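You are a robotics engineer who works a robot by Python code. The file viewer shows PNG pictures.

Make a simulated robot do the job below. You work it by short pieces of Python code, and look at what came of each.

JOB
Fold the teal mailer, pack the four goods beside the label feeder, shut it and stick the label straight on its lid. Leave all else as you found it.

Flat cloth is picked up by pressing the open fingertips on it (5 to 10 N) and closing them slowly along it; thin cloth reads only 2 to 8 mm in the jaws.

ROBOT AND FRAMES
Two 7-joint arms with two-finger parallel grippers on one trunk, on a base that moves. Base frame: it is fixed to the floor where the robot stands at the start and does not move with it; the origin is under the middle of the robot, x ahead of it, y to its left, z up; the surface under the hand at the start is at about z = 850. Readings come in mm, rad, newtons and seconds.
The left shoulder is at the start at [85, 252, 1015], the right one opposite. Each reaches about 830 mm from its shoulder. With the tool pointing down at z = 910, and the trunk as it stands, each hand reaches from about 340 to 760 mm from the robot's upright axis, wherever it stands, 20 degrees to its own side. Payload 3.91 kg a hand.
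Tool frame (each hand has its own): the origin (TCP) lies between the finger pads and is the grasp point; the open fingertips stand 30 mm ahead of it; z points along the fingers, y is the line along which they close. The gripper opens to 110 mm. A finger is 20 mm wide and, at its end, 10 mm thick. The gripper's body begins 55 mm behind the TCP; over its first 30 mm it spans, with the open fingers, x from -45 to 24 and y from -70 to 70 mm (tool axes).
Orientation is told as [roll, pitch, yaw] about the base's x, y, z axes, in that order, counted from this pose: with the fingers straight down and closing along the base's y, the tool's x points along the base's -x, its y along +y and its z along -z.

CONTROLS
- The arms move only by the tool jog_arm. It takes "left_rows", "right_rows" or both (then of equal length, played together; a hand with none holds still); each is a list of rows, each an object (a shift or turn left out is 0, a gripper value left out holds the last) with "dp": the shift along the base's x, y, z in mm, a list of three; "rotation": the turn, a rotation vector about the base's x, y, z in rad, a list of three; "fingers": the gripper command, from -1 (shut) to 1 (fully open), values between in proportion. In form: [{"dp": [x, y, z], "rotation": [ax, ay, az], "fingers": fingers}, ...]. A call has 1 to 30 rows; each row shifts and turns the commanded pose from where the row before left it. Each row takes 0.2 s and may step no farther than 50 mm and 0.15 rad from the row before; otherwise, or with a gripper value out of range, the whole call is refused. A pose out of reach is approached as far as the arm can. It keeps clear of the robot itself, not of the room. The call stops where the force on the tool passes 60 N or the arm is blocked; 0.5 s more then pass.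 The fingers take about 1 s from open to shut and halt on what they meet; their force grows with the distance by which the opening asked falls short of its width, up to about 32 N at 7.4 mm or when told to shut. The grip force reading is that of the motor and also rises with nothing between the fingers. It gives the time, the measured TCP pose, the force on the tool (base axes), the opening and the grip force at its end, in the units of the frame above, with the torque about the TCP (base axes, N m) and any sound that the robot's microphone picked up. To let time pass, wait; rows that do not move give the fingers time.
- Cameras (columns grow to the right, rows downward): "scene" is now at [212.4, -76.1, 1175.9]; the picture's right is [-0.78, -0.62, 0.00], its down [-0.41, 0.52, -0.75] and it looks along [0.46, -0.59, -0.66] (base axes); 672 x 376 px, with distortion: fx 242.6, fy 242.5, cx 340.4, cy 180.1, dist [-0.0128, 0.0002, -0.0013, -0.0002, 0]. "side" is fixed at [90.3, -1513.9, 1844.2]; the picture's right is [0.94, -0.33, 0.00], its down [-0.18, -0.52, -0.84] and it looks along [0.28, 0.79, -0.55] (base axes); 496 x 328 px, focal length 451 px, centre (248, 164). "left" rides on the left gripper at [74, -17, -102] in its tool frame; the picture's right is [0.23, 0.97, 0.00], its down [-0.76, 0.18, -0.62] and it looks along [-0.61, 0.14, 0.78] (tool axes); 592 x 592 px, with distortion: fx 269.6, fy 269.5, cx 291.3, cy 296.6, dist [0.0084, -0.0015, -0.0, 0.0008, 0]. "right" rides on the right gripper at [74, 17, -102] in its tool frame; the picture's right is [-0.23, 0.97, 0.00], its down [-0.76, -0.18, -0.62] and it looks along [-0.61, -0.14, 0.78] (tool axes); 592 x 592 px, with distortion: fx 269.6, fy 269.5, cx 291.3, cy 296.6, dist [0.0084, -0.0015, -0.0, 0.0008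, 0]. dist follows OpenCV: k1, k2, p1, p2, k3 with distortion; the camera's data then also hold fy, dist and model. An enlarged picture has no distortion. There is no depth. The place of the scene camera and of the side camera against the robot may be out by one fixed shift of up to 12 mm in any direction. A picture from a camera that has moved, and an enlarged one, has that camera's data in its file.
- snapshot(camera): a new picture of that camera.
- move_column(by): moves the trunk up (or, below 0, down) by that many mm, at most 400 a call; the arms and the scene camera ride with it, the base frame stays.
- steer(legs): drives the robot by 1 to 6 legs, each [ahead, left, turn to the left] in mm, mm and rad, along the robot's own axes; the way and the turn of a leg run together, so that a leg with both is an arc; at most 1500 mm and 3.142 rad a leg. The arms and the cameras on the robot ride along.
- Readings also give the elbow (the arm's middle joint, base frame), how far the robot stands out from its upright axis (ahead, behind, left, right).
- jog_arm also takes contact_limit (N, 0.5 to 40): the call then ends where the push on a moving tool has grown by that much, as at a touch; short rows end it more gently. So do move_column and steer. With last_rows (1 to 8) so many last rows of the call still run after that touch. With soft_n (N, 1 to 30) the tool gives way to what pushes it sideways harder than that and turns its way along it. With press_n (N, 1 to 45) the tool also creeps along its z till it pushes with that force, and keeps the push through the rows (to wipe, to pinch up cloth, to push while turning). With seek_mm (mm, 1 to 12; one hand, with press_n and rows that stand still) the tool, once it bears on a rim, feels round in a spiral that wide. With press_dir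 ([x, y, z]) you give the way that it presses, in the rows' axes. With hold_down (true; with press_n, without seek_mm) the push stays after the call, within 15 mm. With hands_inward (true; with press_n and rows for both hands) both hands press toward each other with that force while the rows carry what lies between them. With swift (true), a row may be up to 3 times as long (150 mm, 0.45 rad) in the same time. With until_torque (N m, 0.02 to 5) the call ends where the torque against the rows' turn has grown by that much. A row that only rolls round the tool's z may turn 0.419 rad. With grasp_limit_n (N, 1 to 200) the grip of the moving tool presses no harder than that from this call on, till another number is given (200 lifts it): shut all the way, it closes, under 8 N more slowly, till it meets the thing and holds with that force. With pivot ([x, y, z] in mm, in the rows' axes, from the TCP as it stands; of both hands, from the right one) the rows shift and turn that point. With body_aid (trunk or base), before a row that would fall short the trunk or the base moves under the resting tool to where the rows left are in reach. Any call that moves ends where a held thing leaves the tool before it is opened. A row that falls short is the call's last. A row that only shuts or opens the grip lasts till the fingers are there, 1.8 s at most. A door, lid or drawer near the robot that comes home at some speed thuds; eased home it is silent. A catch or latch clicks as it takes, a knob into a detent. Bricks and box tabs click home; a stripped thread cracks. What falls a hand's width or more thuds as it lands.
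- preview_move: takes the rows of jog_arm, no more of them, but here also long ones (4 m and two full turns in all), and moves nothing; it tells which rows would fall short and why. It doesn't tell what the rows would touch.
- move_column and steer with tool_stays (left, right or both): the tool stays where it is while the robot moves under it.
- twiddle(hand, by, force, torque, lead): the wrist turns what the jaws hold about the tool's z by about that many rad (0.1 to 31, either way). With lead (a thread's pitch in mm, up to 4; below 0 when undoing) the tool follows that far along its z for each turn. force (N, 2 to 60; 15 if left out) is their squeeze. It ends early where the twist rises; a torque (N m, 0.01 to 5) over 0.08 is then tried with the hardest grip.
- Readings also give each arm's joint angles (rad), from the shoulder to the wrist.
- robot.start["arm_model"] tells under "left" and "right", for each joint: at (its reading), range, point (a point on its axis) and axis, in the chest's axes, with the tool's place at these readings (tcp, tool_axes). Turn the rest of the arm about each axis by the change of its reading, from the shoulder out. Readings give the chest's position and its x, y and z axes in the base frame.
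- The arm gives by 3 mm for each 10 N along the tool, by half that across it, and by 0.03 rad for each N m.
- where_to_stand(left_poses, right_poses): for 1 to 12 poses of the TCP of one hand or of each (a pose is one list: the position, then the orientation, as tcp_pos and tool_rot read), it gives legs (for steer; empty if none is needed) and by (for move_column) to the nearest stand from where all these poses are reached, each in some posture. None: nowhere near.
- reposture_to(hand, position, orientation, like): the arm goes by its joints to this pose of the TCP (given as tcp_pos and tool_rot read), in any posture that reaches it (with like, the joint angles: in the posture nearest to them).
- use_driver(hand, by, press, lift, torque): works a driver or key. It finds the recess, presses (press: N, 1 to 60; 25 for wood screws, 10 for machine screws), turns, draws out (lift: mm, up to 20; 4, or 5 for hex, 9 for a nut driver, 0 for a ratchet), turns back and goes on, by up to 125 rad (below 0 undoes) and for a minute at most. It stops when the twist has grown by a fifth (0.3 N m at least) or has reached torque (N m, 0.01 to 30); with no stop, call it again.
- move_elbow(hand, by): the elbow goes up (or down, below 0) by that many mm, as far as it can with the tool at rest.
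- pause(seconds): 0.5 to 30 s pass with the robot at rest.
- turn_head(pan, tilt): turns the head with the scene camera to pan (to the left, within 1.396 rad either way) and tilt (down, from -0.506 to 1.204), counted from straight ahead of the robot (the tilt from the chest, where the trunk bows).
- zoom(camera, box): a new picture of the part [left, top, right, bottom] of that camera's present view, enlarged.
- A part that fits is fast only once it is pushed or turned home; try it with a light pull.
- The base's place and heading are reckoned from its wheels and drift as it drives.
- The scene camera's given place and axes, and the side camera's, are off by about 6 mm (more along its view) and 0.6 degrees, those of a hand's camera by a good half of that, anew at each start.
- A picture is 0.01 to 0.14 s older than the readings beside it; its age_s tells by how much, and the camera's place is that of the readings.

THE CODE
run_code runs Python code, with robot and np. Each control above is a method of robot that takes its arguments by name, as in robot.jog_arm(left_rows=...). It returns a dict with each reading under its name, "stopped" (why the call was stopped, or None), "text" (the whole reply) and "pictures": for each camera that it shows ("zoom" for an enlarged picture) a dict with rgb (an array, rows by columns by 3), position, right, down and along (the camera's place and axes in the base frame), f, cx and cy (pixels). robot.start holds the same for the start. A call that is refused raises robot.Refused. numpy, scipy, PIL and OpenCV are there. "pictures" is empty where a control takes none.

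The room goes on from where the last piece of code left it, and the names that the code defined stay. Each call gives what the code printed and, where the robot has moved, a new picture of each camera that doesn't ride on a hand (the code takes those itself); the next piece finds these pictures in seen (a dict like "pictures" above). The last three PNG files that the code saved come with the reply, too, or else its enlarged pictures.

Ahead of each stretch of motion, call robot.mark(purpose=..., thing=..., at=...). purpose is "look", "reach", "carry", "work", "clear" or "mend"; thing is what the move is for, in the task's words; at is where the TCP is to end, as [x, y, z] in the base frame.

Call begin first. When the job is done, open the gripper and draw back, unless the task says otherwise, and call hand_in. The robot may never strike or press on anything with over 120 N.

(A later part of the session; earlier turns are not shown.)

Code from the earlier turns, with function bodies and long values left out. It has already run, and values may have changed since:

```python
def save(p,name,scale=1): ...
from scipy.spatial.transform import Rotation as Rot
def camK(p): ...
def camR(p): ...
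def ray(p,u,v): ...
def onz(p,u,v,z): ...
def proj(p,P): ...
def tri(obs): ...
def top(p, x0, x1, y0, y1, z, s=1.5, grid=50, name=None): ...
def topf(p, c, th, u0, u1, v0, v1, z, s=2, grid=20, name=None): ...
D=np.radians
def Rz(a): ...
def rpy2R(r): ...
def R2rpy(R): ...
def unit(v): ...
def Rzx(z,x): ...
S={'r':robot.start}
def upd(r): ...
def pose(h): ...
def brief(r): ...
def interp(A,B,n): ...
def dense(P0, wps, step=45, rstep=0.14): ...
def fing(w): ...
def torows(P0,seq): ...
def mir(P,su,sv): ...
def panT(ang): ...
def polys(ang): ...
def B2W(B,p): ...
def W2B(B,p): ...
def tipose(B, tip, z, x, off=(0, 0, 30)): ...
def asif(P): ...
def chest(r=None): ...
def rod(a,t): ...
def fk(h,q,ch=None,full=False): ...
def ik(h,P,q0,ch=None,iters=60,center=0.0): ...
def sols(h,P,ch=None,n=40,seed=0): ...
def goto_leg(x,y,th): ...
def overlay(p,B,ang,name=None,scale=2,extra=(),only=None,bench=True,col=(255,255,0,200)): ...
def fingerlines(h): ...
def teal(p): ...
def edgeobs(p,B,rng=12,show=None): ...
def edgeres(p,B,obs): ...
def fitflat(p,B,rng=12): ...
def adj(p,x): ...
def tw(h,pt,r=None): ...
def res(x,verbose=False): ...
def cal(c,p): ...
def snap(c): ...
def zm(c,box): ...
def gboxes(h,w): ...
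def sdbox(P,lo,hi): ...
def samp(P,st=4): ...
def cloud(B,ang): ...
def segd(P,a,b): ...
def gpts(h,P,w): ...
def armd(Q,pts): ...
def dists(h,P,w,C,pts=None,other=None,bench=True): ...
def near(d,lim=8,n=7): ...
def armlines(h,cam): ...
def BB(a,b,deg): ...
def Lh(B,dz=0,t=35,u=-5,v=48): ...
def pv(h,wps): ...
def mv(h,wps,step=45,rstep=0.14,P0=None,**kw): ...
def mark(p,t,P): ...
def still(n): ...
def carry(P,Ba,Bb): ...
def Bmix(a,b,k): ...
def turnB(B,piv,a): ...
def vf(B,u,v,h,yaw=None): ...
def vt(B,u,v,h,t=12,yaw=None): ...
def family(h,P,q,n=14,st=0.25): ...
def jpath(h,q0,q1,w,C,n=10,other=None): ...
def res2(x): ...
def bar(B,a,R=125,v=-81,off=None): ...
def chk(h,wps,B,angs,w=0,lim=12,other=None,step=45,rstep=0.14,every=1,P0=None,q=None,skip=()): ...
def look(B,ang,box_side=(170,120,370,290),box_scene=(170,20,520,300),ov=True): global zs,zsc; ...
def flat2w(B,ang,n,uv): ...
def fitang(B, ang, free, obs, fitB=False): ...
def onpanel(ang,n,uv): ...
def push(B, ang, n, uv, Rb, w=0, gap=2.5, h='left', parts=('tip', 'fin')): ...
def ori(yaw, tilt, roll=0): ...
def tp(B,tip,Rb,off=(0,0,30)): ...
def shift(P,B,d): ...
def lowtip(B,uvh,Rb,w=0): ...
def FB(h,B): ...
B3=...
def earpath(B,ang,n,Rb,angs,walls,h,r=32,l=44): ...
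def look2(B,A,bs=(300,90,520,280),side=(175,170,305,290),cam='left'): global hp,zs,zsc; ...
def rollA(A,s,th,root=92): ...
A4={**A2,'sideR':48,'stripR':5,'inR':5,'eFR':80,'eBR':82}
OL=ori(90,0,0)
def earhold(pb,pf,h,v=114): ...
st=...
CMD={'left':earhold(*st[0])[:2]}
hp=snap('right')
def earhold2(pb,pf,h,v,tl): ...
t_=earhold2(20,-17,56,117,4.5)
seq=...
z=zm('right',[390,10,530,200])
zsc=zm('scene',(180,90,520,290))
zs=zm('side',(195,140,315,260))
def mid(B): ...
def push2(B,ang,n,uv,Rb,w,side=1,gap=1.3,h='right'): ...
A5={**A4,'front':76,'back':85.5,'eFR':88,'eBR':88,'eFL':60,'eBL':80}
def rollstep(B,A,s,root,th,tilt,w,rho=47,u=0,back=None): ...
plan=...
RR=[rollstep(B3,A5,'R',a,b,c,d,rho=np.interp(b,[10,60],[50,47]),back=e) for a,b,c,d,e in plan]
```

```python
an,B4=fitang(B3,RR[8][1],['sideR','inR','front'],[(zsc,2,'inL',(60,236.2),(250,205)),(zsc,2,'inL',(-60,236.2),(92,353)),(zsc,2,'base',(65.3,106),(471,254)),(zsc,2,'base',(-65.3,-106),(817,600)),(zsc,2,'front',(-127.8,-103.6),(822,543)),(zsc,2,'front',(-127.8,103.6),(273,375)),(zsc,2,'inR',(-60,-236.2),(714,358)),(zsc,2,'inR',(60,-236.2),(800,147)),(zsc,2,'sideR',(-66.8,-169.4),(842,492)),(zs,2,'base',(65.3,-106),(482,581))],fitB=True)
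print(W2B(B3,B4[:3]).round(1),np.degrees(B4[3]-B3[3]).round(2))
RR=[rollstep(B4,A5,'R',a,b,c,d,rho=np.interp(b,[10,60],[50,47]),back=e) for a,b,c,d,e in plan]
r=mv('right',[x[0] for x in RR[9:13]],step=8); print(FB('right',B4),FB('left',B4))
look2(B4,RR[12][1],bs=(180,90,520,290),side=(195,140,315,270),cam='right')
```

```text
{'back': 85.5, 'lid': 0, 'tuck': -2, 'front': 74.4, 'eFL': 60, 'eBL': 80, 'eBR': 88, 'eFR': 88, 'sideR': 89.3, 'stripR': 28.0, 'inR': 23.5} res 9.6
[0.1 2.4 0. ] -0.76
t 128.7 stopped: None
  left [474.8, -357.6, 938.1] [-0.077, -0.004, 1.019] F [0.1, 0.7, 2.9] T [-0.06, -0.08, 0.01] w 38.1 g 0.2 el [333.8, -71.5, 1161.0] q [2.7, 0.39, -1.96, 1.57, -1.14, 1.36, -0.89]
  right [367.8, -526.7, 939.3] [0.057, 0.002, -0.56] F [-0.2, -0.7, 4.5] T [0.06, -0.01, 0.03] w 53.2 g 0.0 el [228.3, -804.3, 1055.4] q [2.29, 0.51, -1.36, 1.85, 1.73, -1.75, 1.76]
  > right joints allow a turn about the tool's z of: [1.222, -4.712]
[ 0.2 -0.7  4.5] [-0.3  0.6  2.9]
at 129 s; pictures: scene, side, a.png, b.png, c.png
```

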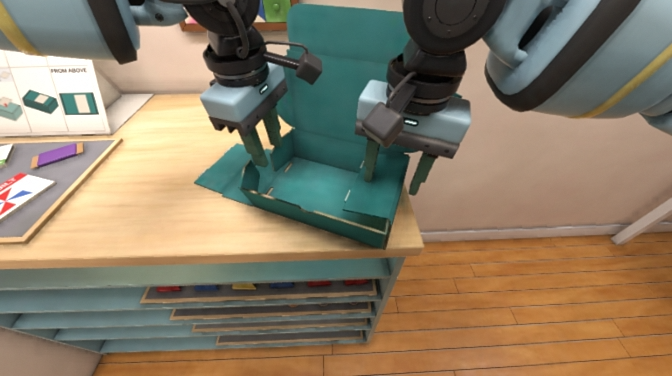

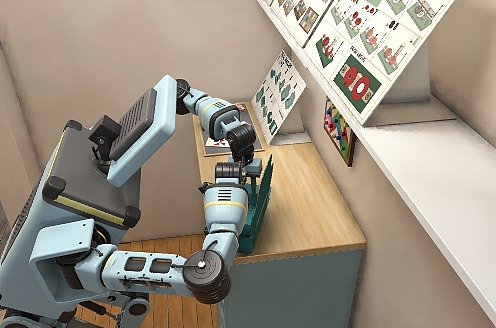

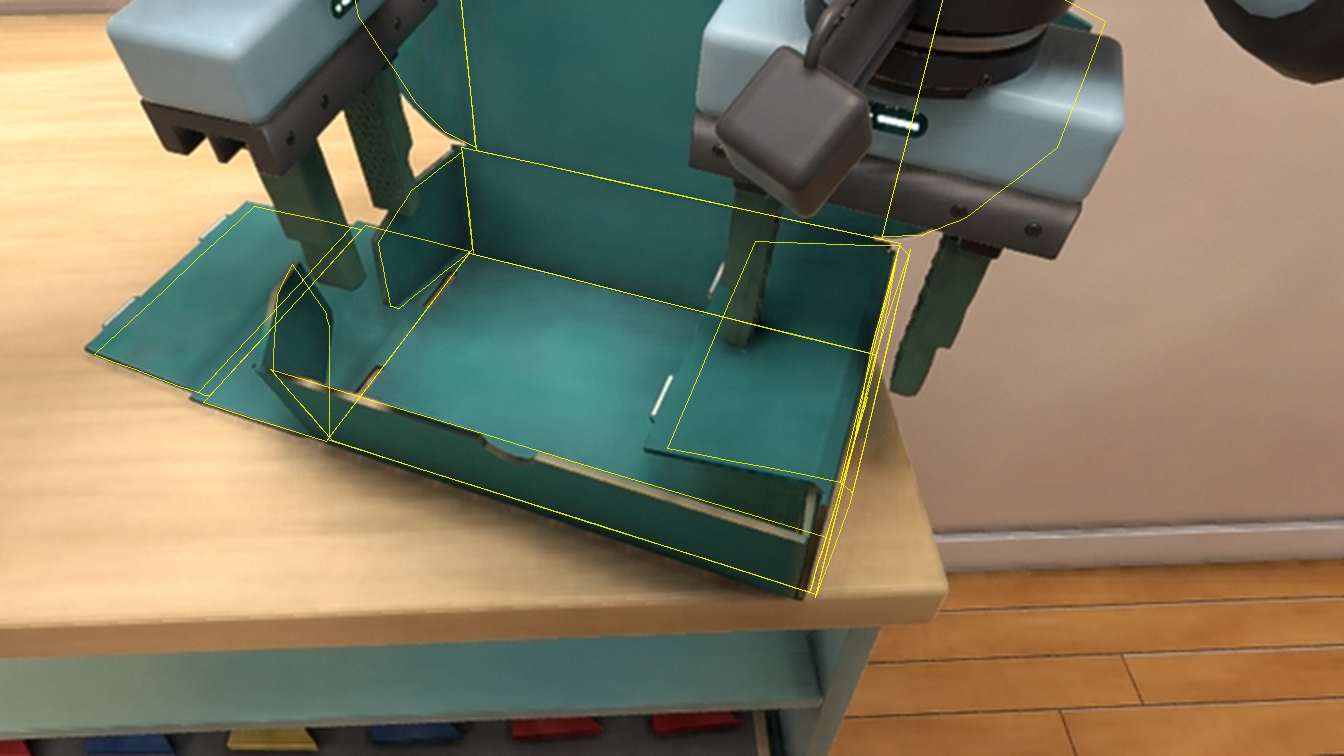

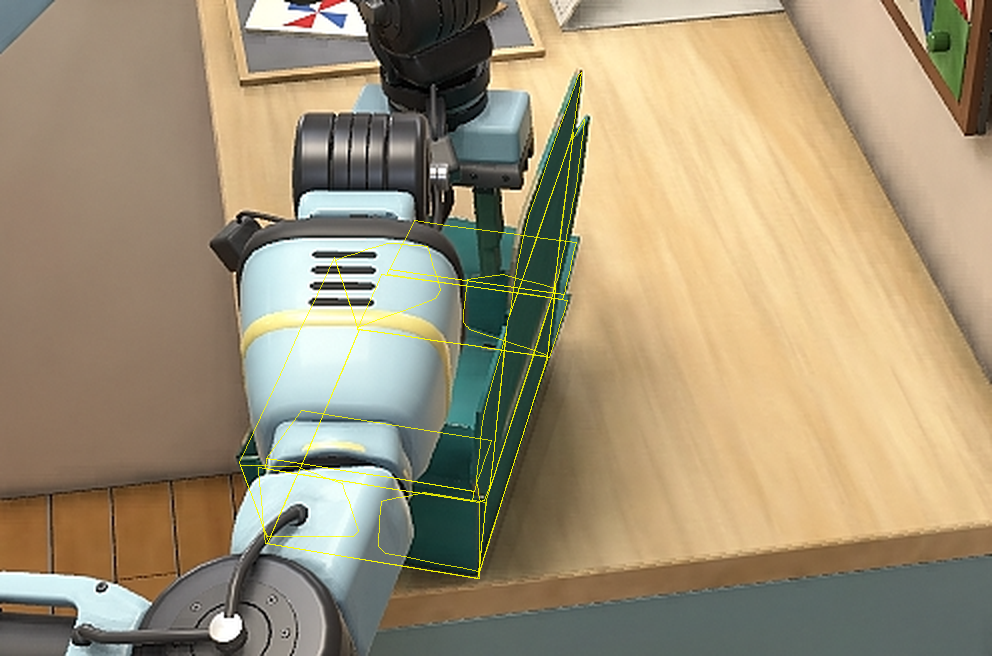

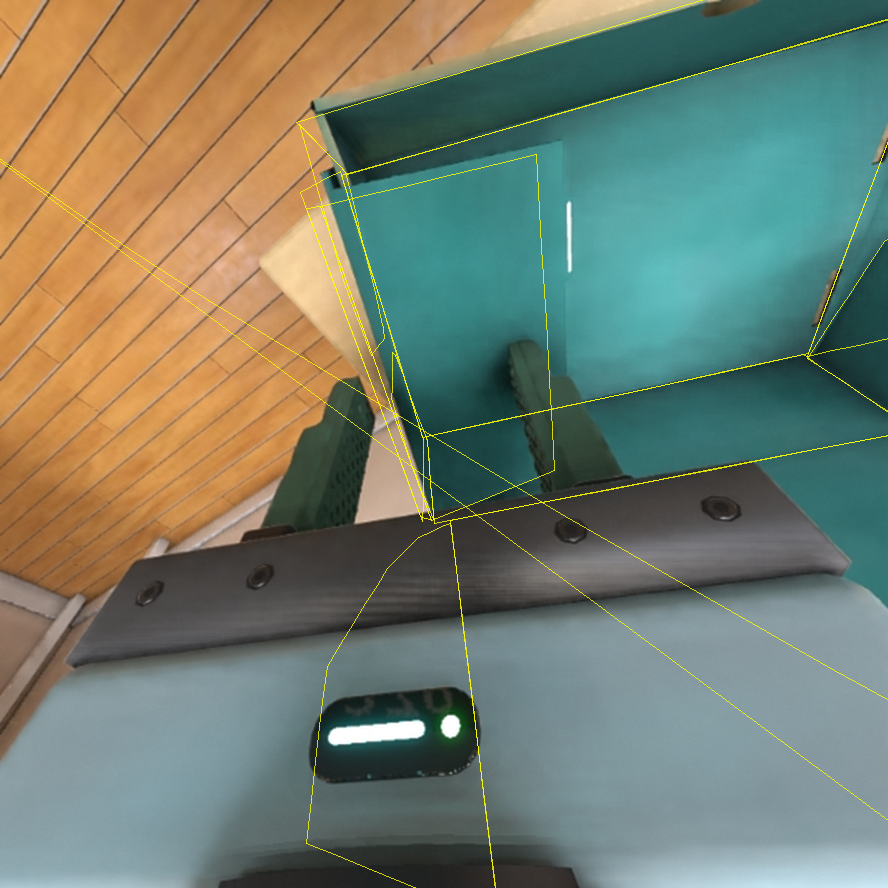

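```python
an,B5=fitang(B4,RR[12][1],['sideR','inR','front'],[(zsc,2,'inL',(60,236.2),(247,202)),(zsc,2,'inL',(-60,236.2),(85,348)),(zsc,2,'base',(65.3,106),(463,251)),(zsc,2,'base',(-65.3,-106),(801,598)),(zsc,2,'front',(-127.8,-103.6),(805,541)),(zsc,2,'front',(-127.8,103.6),(262,369)),(zsc,2,'inR',(-60,-236.2),(644,448)),(zsc,2,'sideR',(-66.8,-169.4),(822,492)),(hp,1.5,'inR',(-60,-236.2),(562,141)),(hp,1.5,'sideR',(-66.8,-169.4),(329,172)),(hp,1.5,'front',(-127.8,-103.6),(316,107))],fitB=True)
print(W2B(B4,B5[:3]).round(1),np.degrees(B5[3]-B4[3]).round(2), W2B(B5,tw('right',(0,26.6,30))).round(1),W2B(B5,tw('right',(0,-26.6,30))).round(1))
plan2=[(89,114,0,None,110.5),(89,124,0,None,109.5),(89,133,0,None,109),(89,141,0,None,109),(89,149,0,None,109),(89,156,0,None,108.7),(89,163,0,None,108.5),(89.5,169,0,None,108.2)]
R2=[rollstep(B5,A5,'R',a,b,c,d,rho=43,back=e) for a,b,c,d,e in plan2]
for (P,an),pl in zip(R2,plan2): print(pl[:2],round(P[2],1),W2B(B5,P[0]+P[1]@[0,P[2]/2,30]).round(1),W2B(B5,P[0]+P[1]@[0,-P[2]/2,30]).round(1))
r=mv('right',[x[0] for x in R2[:5]],step=5); print(FB('right',B5),FB('left',B5))
look2(B5,R2[4][1],bs=(180,90,520,290),side=(195,140,315,270),cam='right')
```

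```text
{'back': 85.5, 'lid': 0, 'tuck': -2, 'front': 75.9, 'eFL': 60, 'eBL': 80, 'eBR': 88, 'eFR': 88, 'sideR': 90.9, 'stripR': 52.0, 'inR': 51.7} res 7.3
[-0.9  4.9  0. ] -0.53 [ -0.2 -61.8  58.9] [   0.7 -114.9   55.8]
(89, 114) 48.5 [ -0.  -62.2  50. ] [  -0.  -110.7   50. ]
(89, 124) 44.5 [ -0.  -65.   42.8] [  -0.  -109.5   42.8]
(89, 133) 40.5 [  0.  -68.7  36.9] [   0.  -109.2   36.9]
(89, 141) 36.5 [  0.  -72.7  32.1] [   0.  -109.2   32.1]
(89, 149) 31.8 [  0.  -77.3  28.1] [   0.  -109.1   28.1]
(89, 156) 27.0 [ -0.  -81.8  25.1] [  -0.  -108.8   25.1]
(89, 163) 22.0 [  0.  -86.5  22.6] [  -0.  -108.5   22.6]
(89.5, 169) 17.8 [ -0.  -90.6  20.9] [  -0.  -108.4   20.9]
t 131.0 stopped: None
  left [474.5, -358.4, 938.6] [-0.077, -0.004, 1.019] F [0.2, 0.1, 0.7] T [-0.03, 0.01, 0.01] w 38.0 g 0.4 el [333.8, -71.5, 1161.0] q [2.7, 0.39, -1.96, 1.57, -1.14, 1.36, -0.89]
  right [368.4, -526.1, 921.6] [0.009, -0.013, -0.582] F [0.6, -1.7, 25.0] T [0.29, -0.1, 0.0] w 35.0 g 13.2 el [229.8, -801.4, 1048.6] q [2.27, 0.49, -1.39, 1.85, 1.7, -1.76, 1.79]
  > right joints allow a turn about the tool's z of: [1.222, -4.712]
[ 1.4 -1.1 25. ] [0.1 0.2 0.7]
at 131 s; pictures: scene, side, a.png, b.png, c.png
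```

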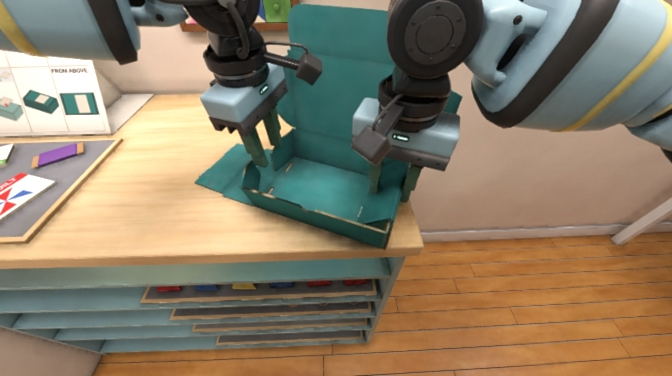

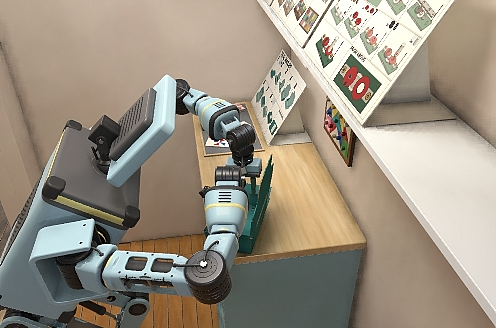

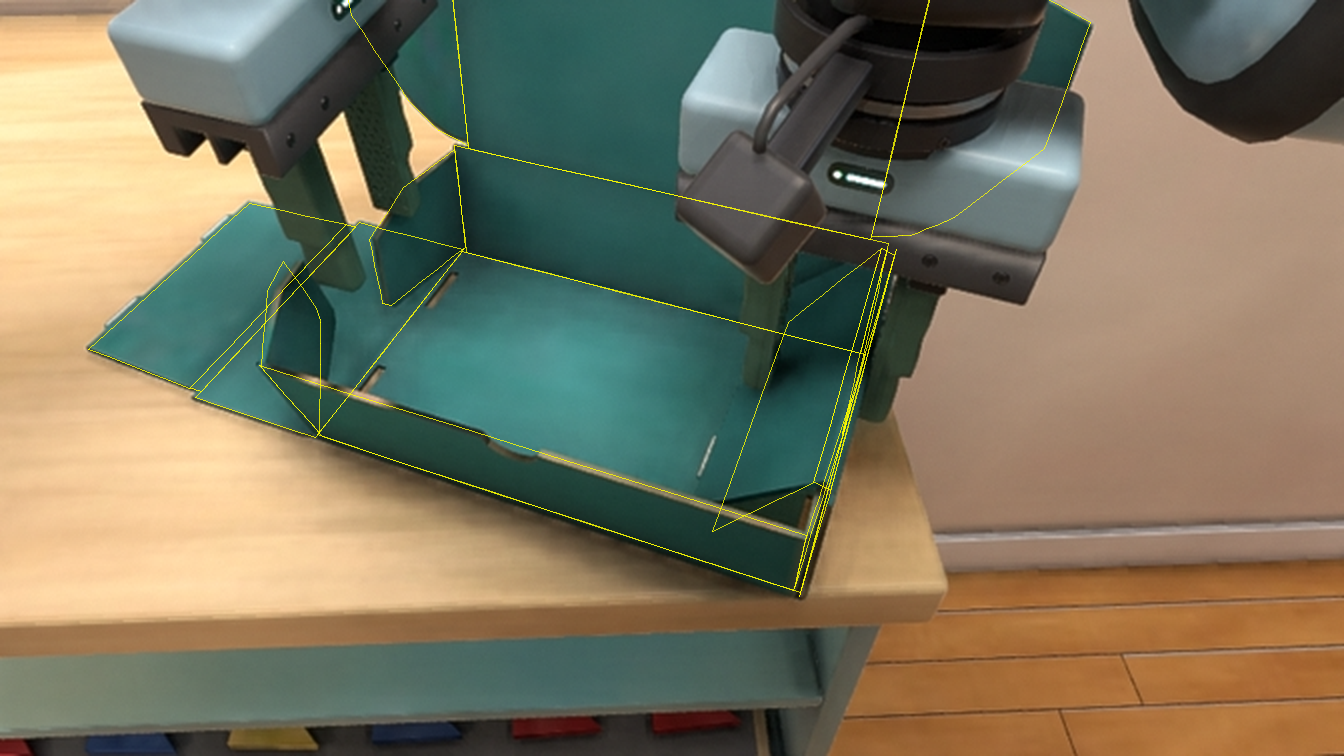

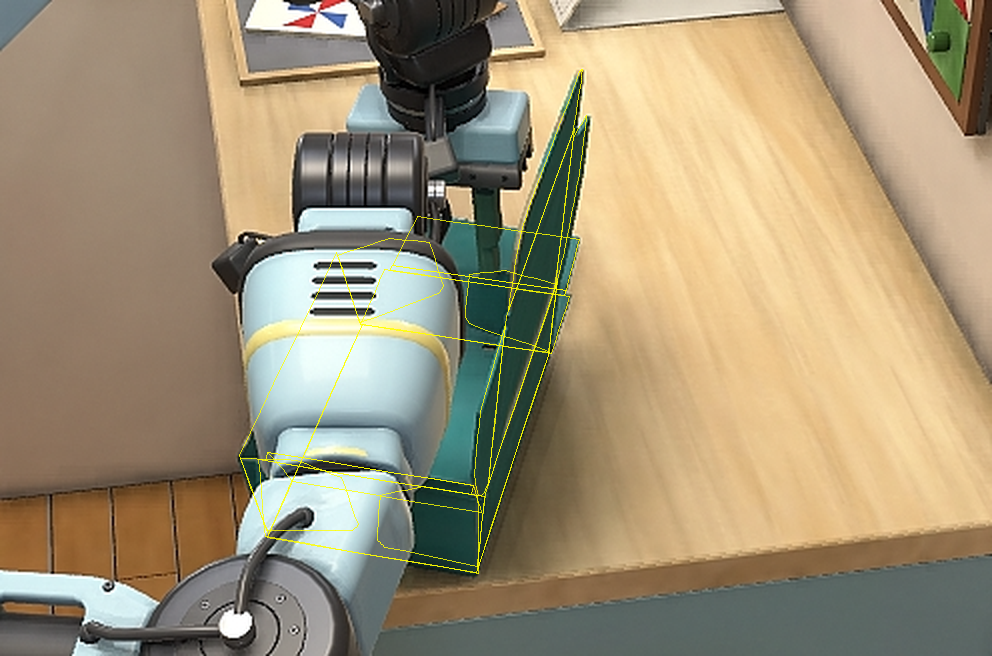

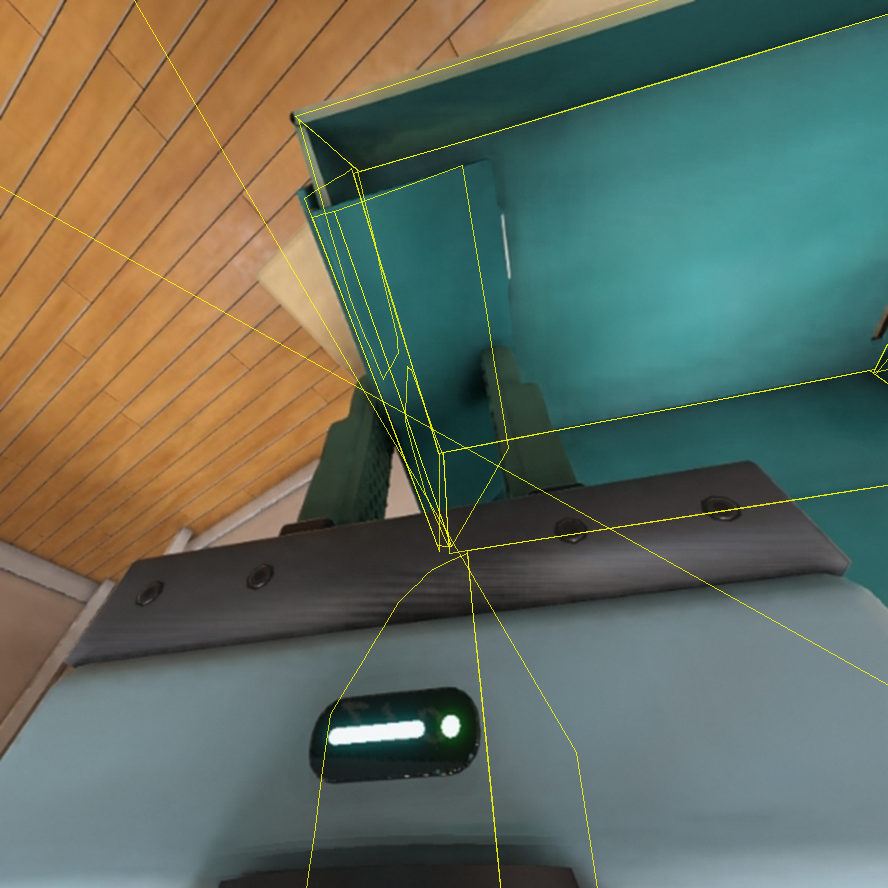

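```python
z=zm('right',[175,60,275,180]); save(z,'a.png',1.6)
z=zm('side',[250,215,280,255]); save(z,'b.png',2.2)
z=zm('scene',[350,205,410,250]); save(z,'c.png',1.8)
print(W2B(B5,tw('right',(0,17.5,30))).round(1),W2B(B5,tw('right',(0,-17.5,30))).round(1))
```

```text
[  1.  -71.5  39.8] [   0.8 -106.5   39.4]
at 131 s; pictures: a.png, b.png, c.png
```

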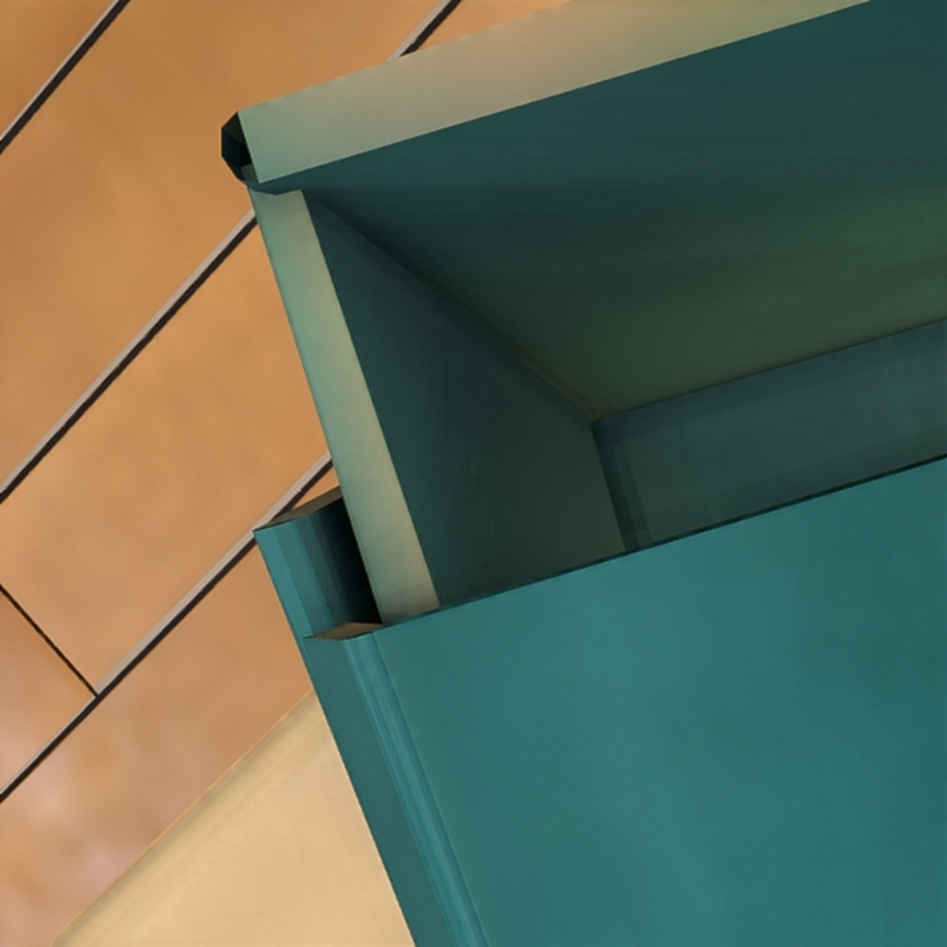

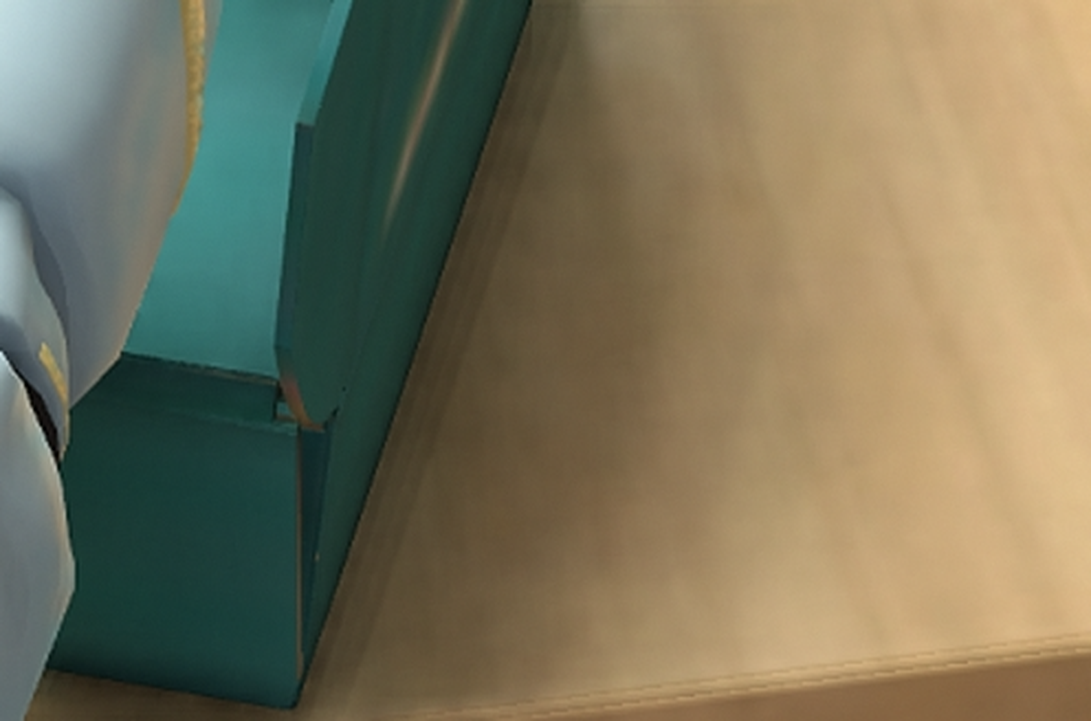

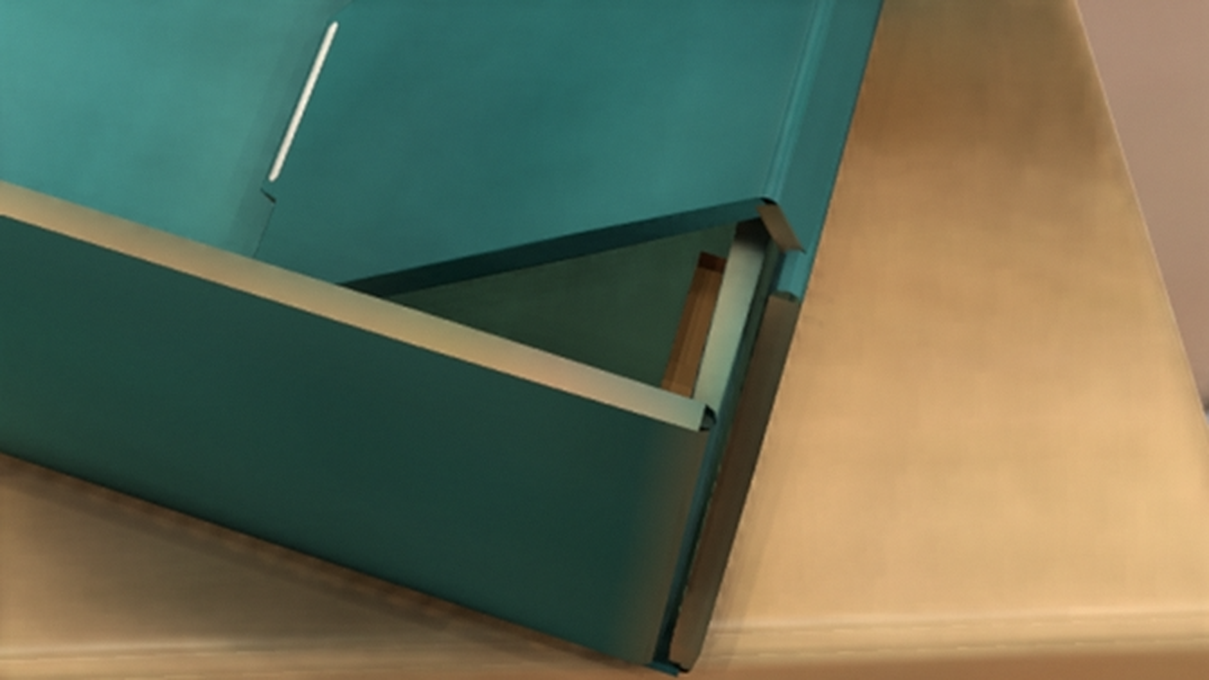

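```python
def earh(B,pb,pf,h,v,yaw=0,tl=0):
    Rb=Rz(D(yaw))@Rot.from_rotvec([0,-D(tl),0]).as_matrix()@OL
    return tp(B,((pb+pf)/2,v,h),Rb)+(pb-pf,)
print(W2B(B5,tw('left',(0,0,30))).round(1))
mark('mend','teal mailer left ears',earh(B5,40,-42,66,115)[:2])
r=mv('left',[earh(B5,21,-17,72,110,0,2),earh(B5,40,-42,73,115,-4)],step=8)
A6={**A5,'back':78,'front':76,'eFL':66,'eBL':80,'sideR':90,'stripR':40,'inR':92}
zL=zm('left',[120,130,480,330]); overlay(zL,B5,A6,'a.png',2,bench=False,only=['eFL','eBL','front','back','base'],extra=fingerlines('left'))
zsc=zm('scene',[225,110,325,210]); overlay(zsc,B5,A6,'b.png',2,bench=False,only=['eFL','eBL','front','back','base','sideL'],extra=fingerlines('left'))
```

```text
[  0.2 109.3  56.7]
t 132.4 stopped: None
  left [477.9, -353.2, 954.8] [0.001, 0.002, 0.93] F [-0.2, 0.0, -0.3] T [0.0, 0.02, -0.03] w 82.3 g 0.0 el [337.8, -79.4, 1159.8] q [2.68, 0.36, -1.92, 1.47, -1.09, 1.47, -1.04]
  right [367.3, -526.7, 919.0] [0.003, -0.011, -0.58] F [-1.0, -1.8, 21.5] T [0.19, -0.08, -0.02] w 33.2 g 8.0 el [230.8, -798.9, 1046.0] q [2.27, 0.49, -1.39, 1.85, 1.7, -1.76, 1.79]
  > left joints allow a turn about the tool's z of: [1.92, -4.189]
at 132 s; pictures: scene, side, a.png, b.png
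```

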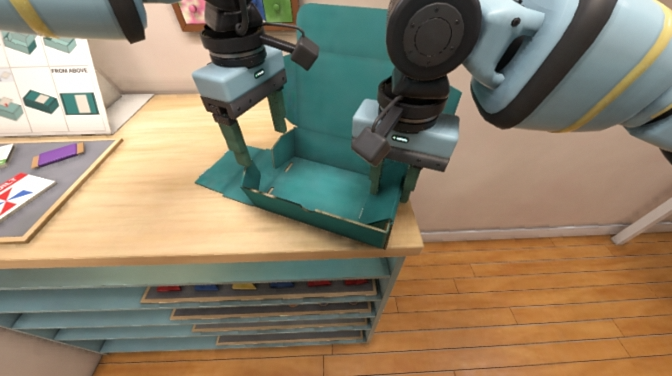

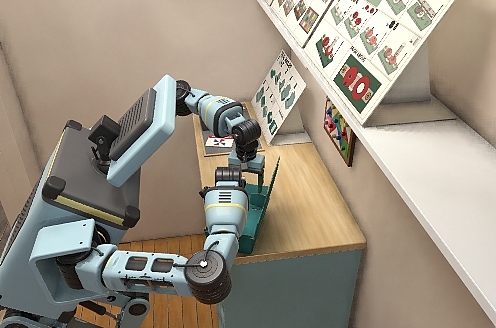

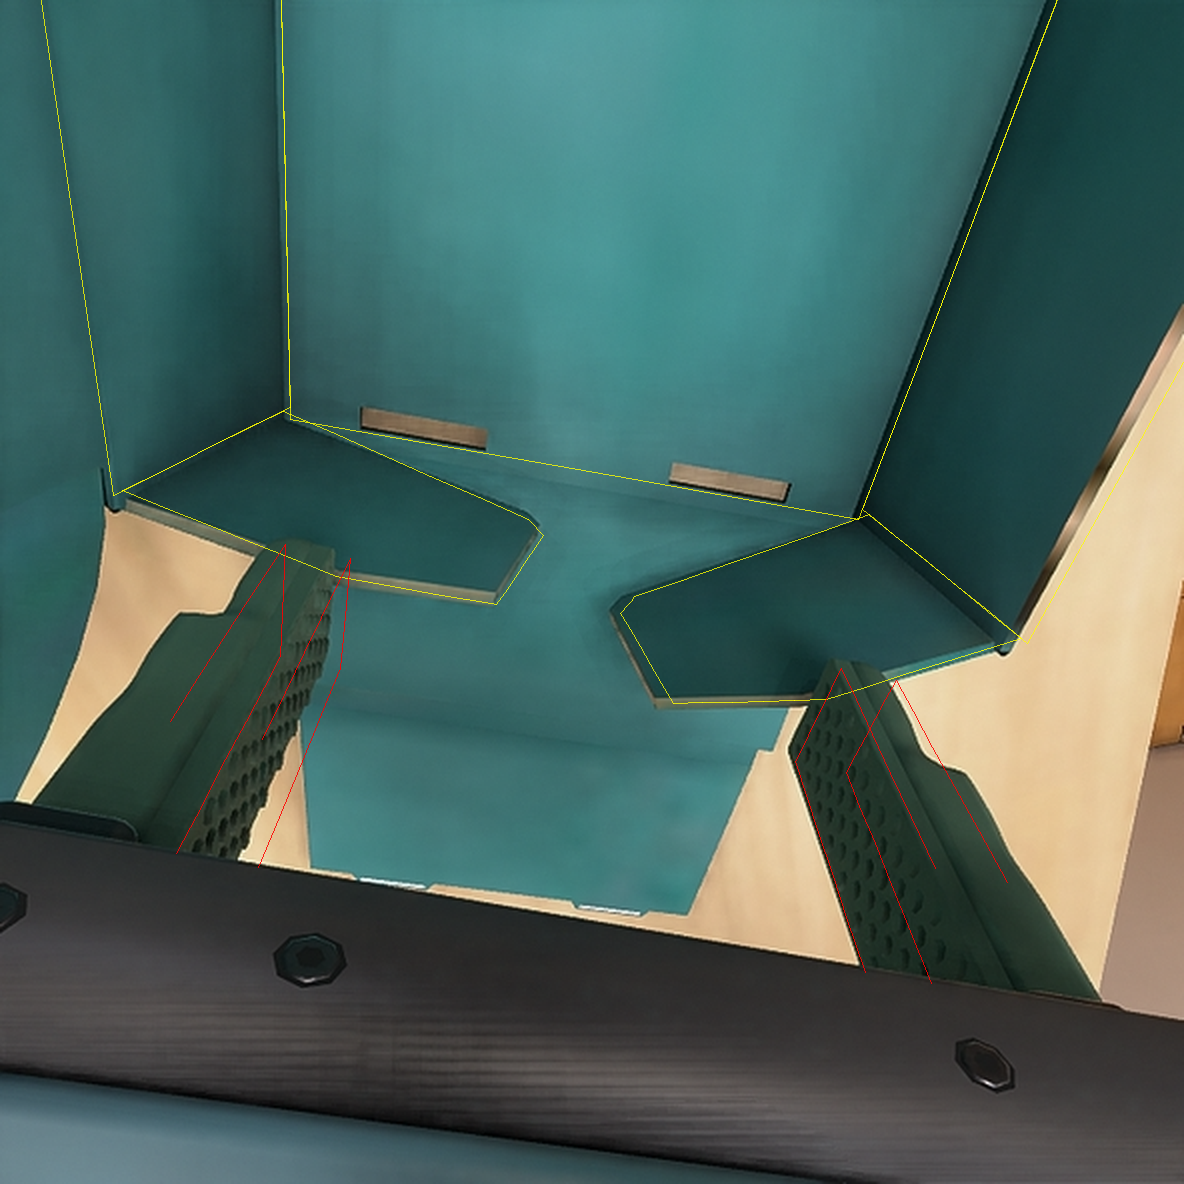

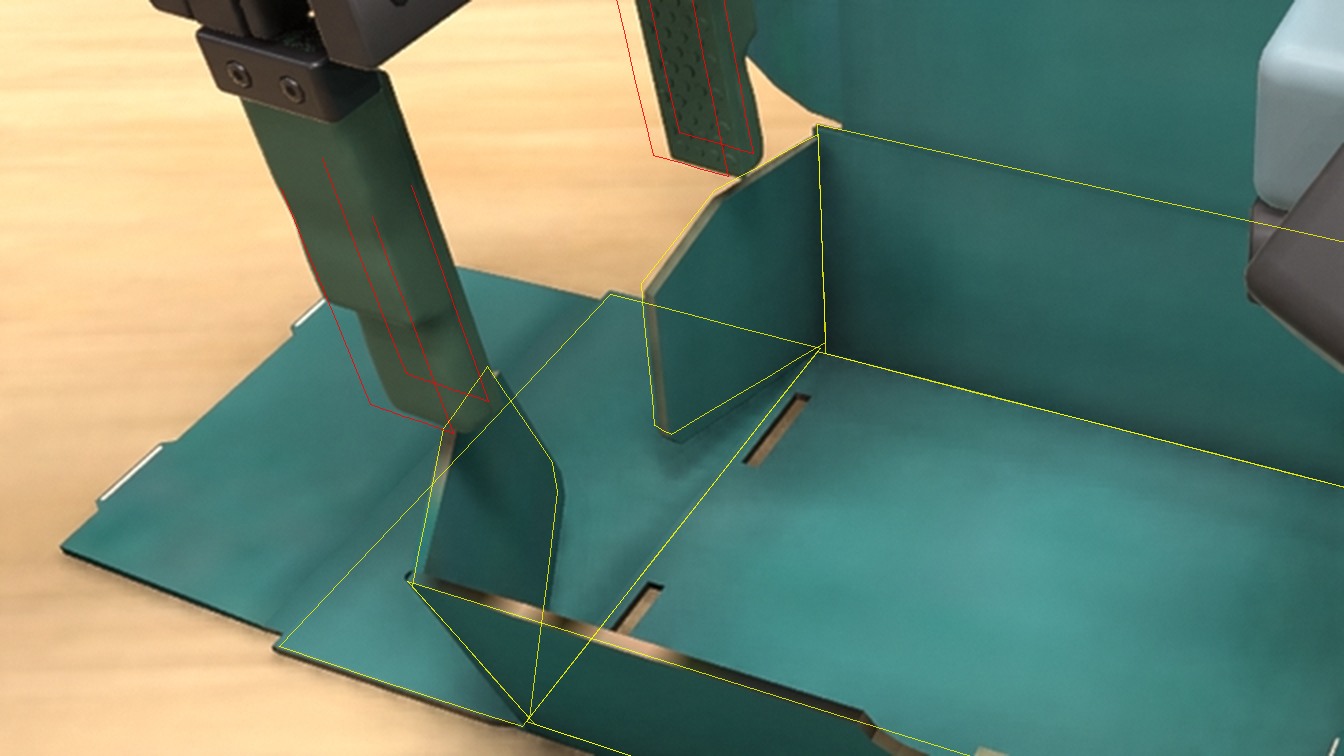

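```python
E=lambda pb,pf,h: earh(B5,pb,pf,h,116.5,-4)
r=mv('left',[E(40,-42,67),E(40,-42,63.5),E(40,-42,61.6)]); print(FB('left',B5),W2B(B5,tw('left',(0,0,30))).round(1))
Rq=rollstep(B5,A5,'R',89,120,0,None,rho=43,back=110)[0]
r=mv('right',[R2[2][0],Rq],P0=R2[4][0][:2],step=8); print(FB('right',B5),W2B(B5,tw('right',(0,Rq[2]/2,30))).round(1))
seq=[E(40-d,-42+d,61.6-hh) for d,hh in((2,0.8),(4,1.7),(6,2.6),(8,3.5),(10,4.5),(12,5.4))]
r=mv('left',seq,P0=E(40,-42,61.6)[:2]); CMD['left']=seq[-1][:2]; print(FB('left',B5),W2B(B5,tw('left',(0,0,30))).round(1))
A7={**A6,'front':88,'back':88,'stripR':45,'inR':75}
zL=zm('left',[120,130,480,330]); overlay(zL,B5,A7,'c.png',1.6,bench=False,only=['eFL','eBL','front','back','base'],extra=fingerlines('left'))
zsc=zm('scene',(180,90,520,290)); overlay(zsc,B5,A7,'a.png',2,bench=False)
zs=zm('side',(195,140,315,270)); overlay(zs,B5,A7,'b.png',2,bench=False)
```

```text
t 133.1 stopped: None
  left [479.6, -353.8, 946.4] [-0.004, 0.002, 0.919] F [2.3, -0.2, 2.9] T [0.02, -0.01, -0.03] w 82.2 g 0.2 el [337.8, -81.2, 1157.6] q [2.67, 0.36, -1.93, 1.48, -1.1, 1.46, -1.04]
  right [367.8, -528.7, 919.1] [0.002, -0.011, -0.578] F [-0.2, -0.2, 17.7] T [0.19, -0.07, 0.01] w 32.9 g 5.9 el [230.8, -798.9, 1046.0] q [2.27, 0.49, -1.4, 1.85, 1.7, -1.76, 1.79]
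  > left joints allow a turn about the tool's z of: [1.92, -4.189]
[2.  1.1 2.9] [ -0.2 115.7  64.4]
t 134.9 stopped: None
  left [479.9, -354.4, 944.5] [-0.006, 0.002, 0.919] F [0.0, 0.3, 3.4] T [-0.02, -0.06, 0.01] w 82.2 g 0.1 el [337.6, -80.0, 1158.4] q [2.67, 0.36, -1.93, 1.48, -1.1, 1.45, -1.04]
  right [370.3, -525.6, 925.8] [-0.007, 0.002, -0.581] F [-0.1, 0.5, 0.1] T [0.0, -0.03, -0.01] w 46.4 g 1.0 el [236.8, -793.8, 1049.1] q [2.28, 0.47, -1.38, 1.82, 1.72, -1.78, 1.79]
  > right joints allow a turn about the tool's z of: [1.222, -4.712]
[-0.4  0.4  0.1] [  1.9 -64.8  43.6]
t 136.7 stopped: None
  left [479.9, -354.3, 941.2] [-0.003, 0.0, 0.919] F [0.3, 0.9, 9.0] T [0.01, 0.0, -0.06] w 57.5 g 0.1 el [339.3, -79.1, 1153.9] q [2.66, 0.36, -1.93, 1.48, -1.11, 1.45, -1.04]
  right [370.0, -525.5, 925.9] [-0.007, 0.002, -0.58] F [-0.5, -1.3, 0.3] T [0.0, -0.01, 0.01] w 46.4 g 1.0 el [236.8, -793.8, 1049.1] q [2.28, 0.47, -1.38, 1.82, 1.72, -1.78, 1.79]
  > left joints allow a turn about the tool's z of: [1.92, -4.189]
[-0.2  0.9  9. ] [  0.3 115.5  59.2]
at 137 s; pictures: scene, side, c.png, a.png, b.png
```

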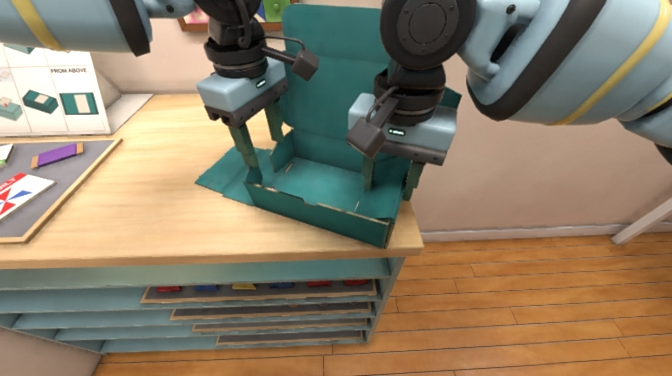

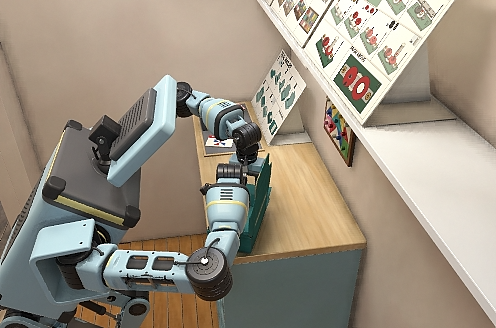

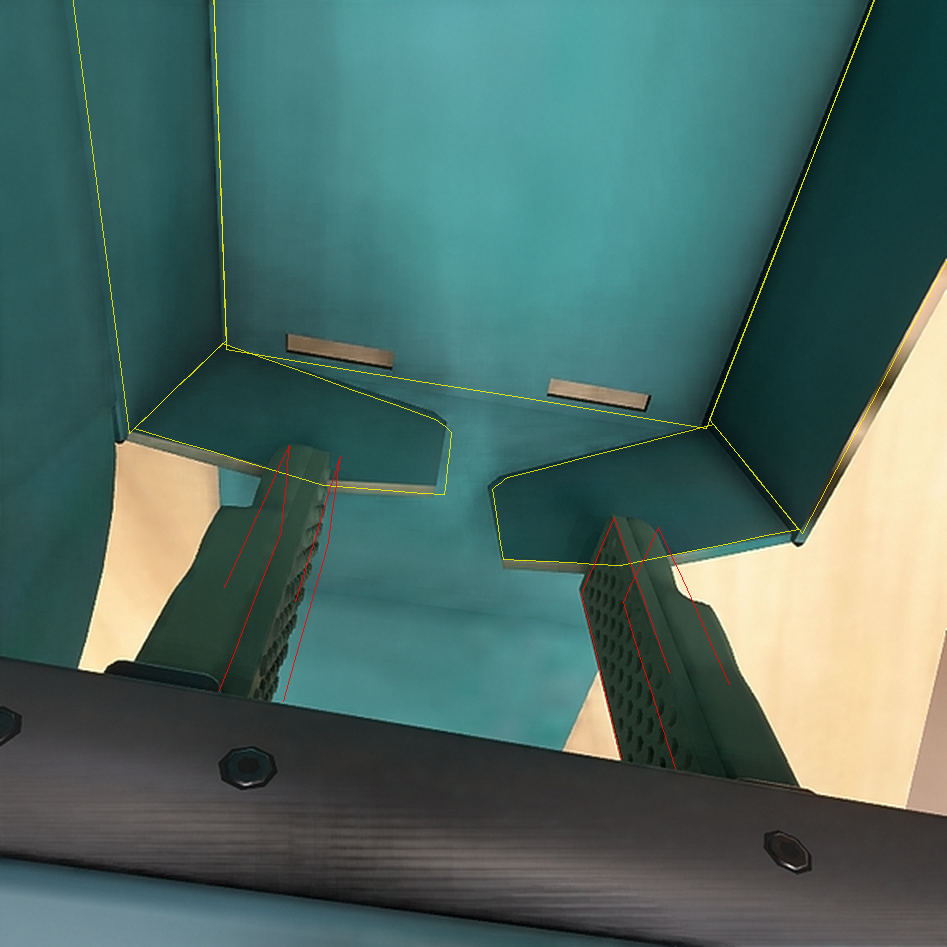

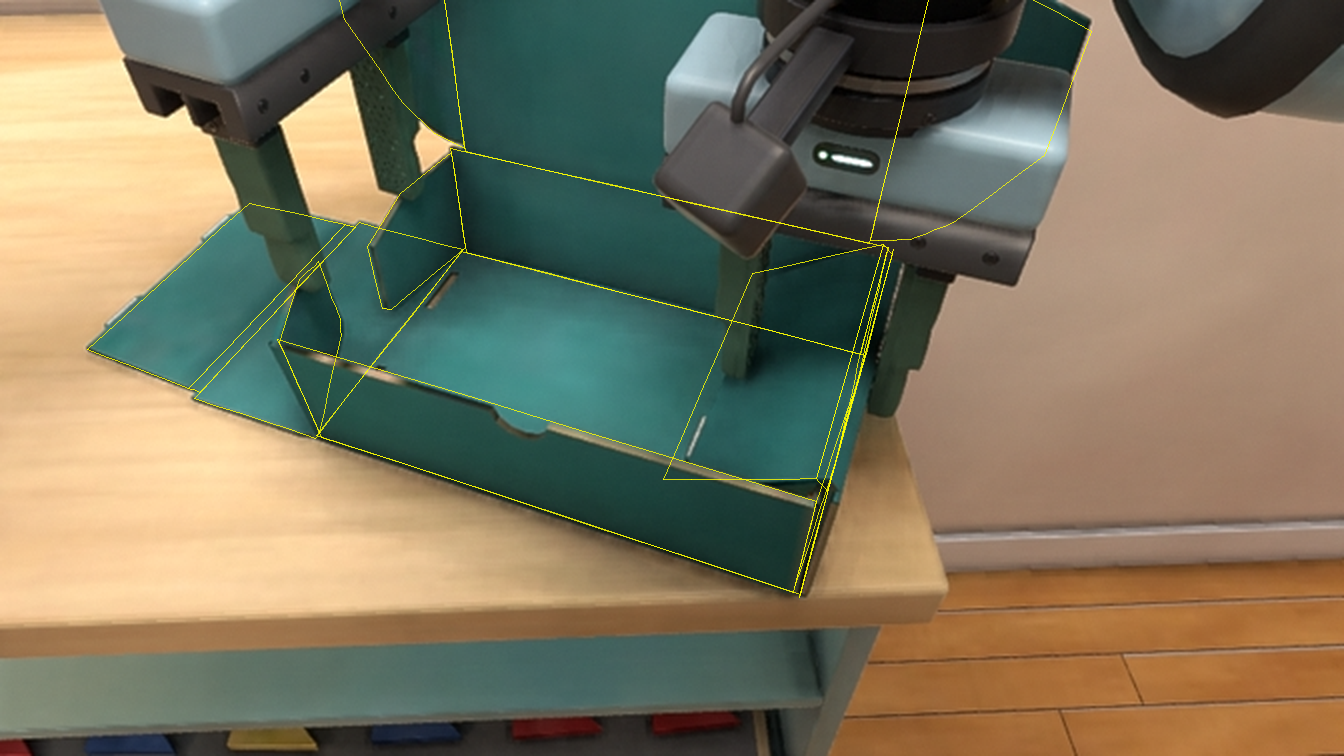

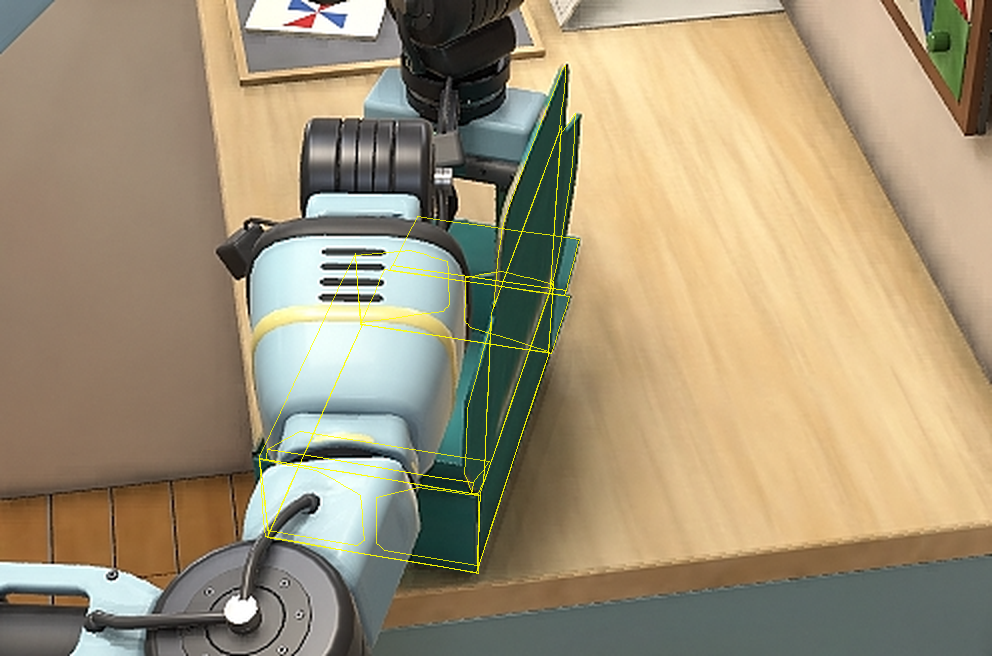

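```python
import inspect
print(B5,A5,A7)
for x in R2: print(np.round(W2B(B5,x[0][0]),1) if True else '', round(x[0][2],1), {k:round(v,1) for k,v in x[1].items() if k.endswith('R')})
brief(S['r'])
```

```text
(np.float64(416.68744545719596), np.float64(-451.01153907482563), 852, np.float64(-0.5772925991201399)) {'back': 85.5, 'lid': 0, 'tuck': -2, 'front': 76, 'eFL': 60, 'eBL': 80, 'eBR': 88, 'eFR': 88, 'sideR': 48, 'stripR': 5, 'inR': 5} {'back': 88, 'lid': 0, 'tuck': -2, 'front': 88, 'eFL': 66, 'eBL': 80, 'eBR': 88, 'eFR': 88, 'sideR': 90, 'stripR': 45, 'inR': 75}
[ -0.  -86.4  80. ] 48.5 {'eBR': 88, 'eFR': 88, 'sideR': 89, 'stripR': 57.0, 'inR': 57.0}
[ -0.  -87.3  72.8] 44.5 {'eBR': 88, 'eFR': 88, 'sideR': 89, 'stripR': 62.0, 'inR': 62.0}
[  0.  -89.   66.9] 40.5 {'eBR': 88, 'eFR': 88, 'sideR': 89, 'stripR': 66.5, 'inR': 66.5}
[  0.  -91.   62.1] 36.5 {'eBR': 88, 'eFR': 88, 'sideR': 89, 'stripR': 70.5, 'inR': 70.5}
[  0.  -93.2  58.1] 31.8 {'eBR': 88, 'eFR': 88, 'sideR': 89, 'stripR': 74.5, 'inR': 74.5}
[ -0.  -95.3  55.1] 27.0 {'eBR': 88, 'eFR': 88, 'sideR': 89, 'stripR': 78.0, 'inR': 78.0}
[ -0.  -97.5  52.6] 22.0 {'eBR': 88, 'eFR': 88, 'sideR': 89, 'stripR': 81.5, 'inR': 81.5}
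[ -0.  -99.5  50.9] 17.8 {'eBR': 88, 'eFR': 88, 'sideR': 89.5, 'stripR': 84.5, 'inR': 84.5}
t 136.7 stopped: None
  left [479.9, -354.3, 941.2] [-0.003, 0.0, 0.919] F [0.3, 0.9, 9.0] T [0.01, 0.0, -0.06] w 57.5 g 0.1 el [339.3, -79.1, 1153.9] q [2.66, 0.36, -1.93, 1.48, -1.11, 1.45, -1.04]
  right [370.0, -525.5, 925.9] [-0.007, 0.002, -0.58] F [-0.5, -1.3, 0.3] T [0.0, -0.01, 0.01] w 46.4 g 1.0 el [236.8, -793.8, 1049.1] q [2.28, 0.47, -1.38, 1.82, 1.72, -1.78, 1.79]
  > left joints allow a turn about the tool's z of: [1.92, -4.189]
at 137 s; pictures: none, as the robot has not moved
```

```python
Acur={**A7,'stripR':64,'inR':64}
look2(B5,Acur,cam='right')
save(hp,'c.png',1.5)
```

```text
at 137 s; pictures: a.png, b.png, c.png
```

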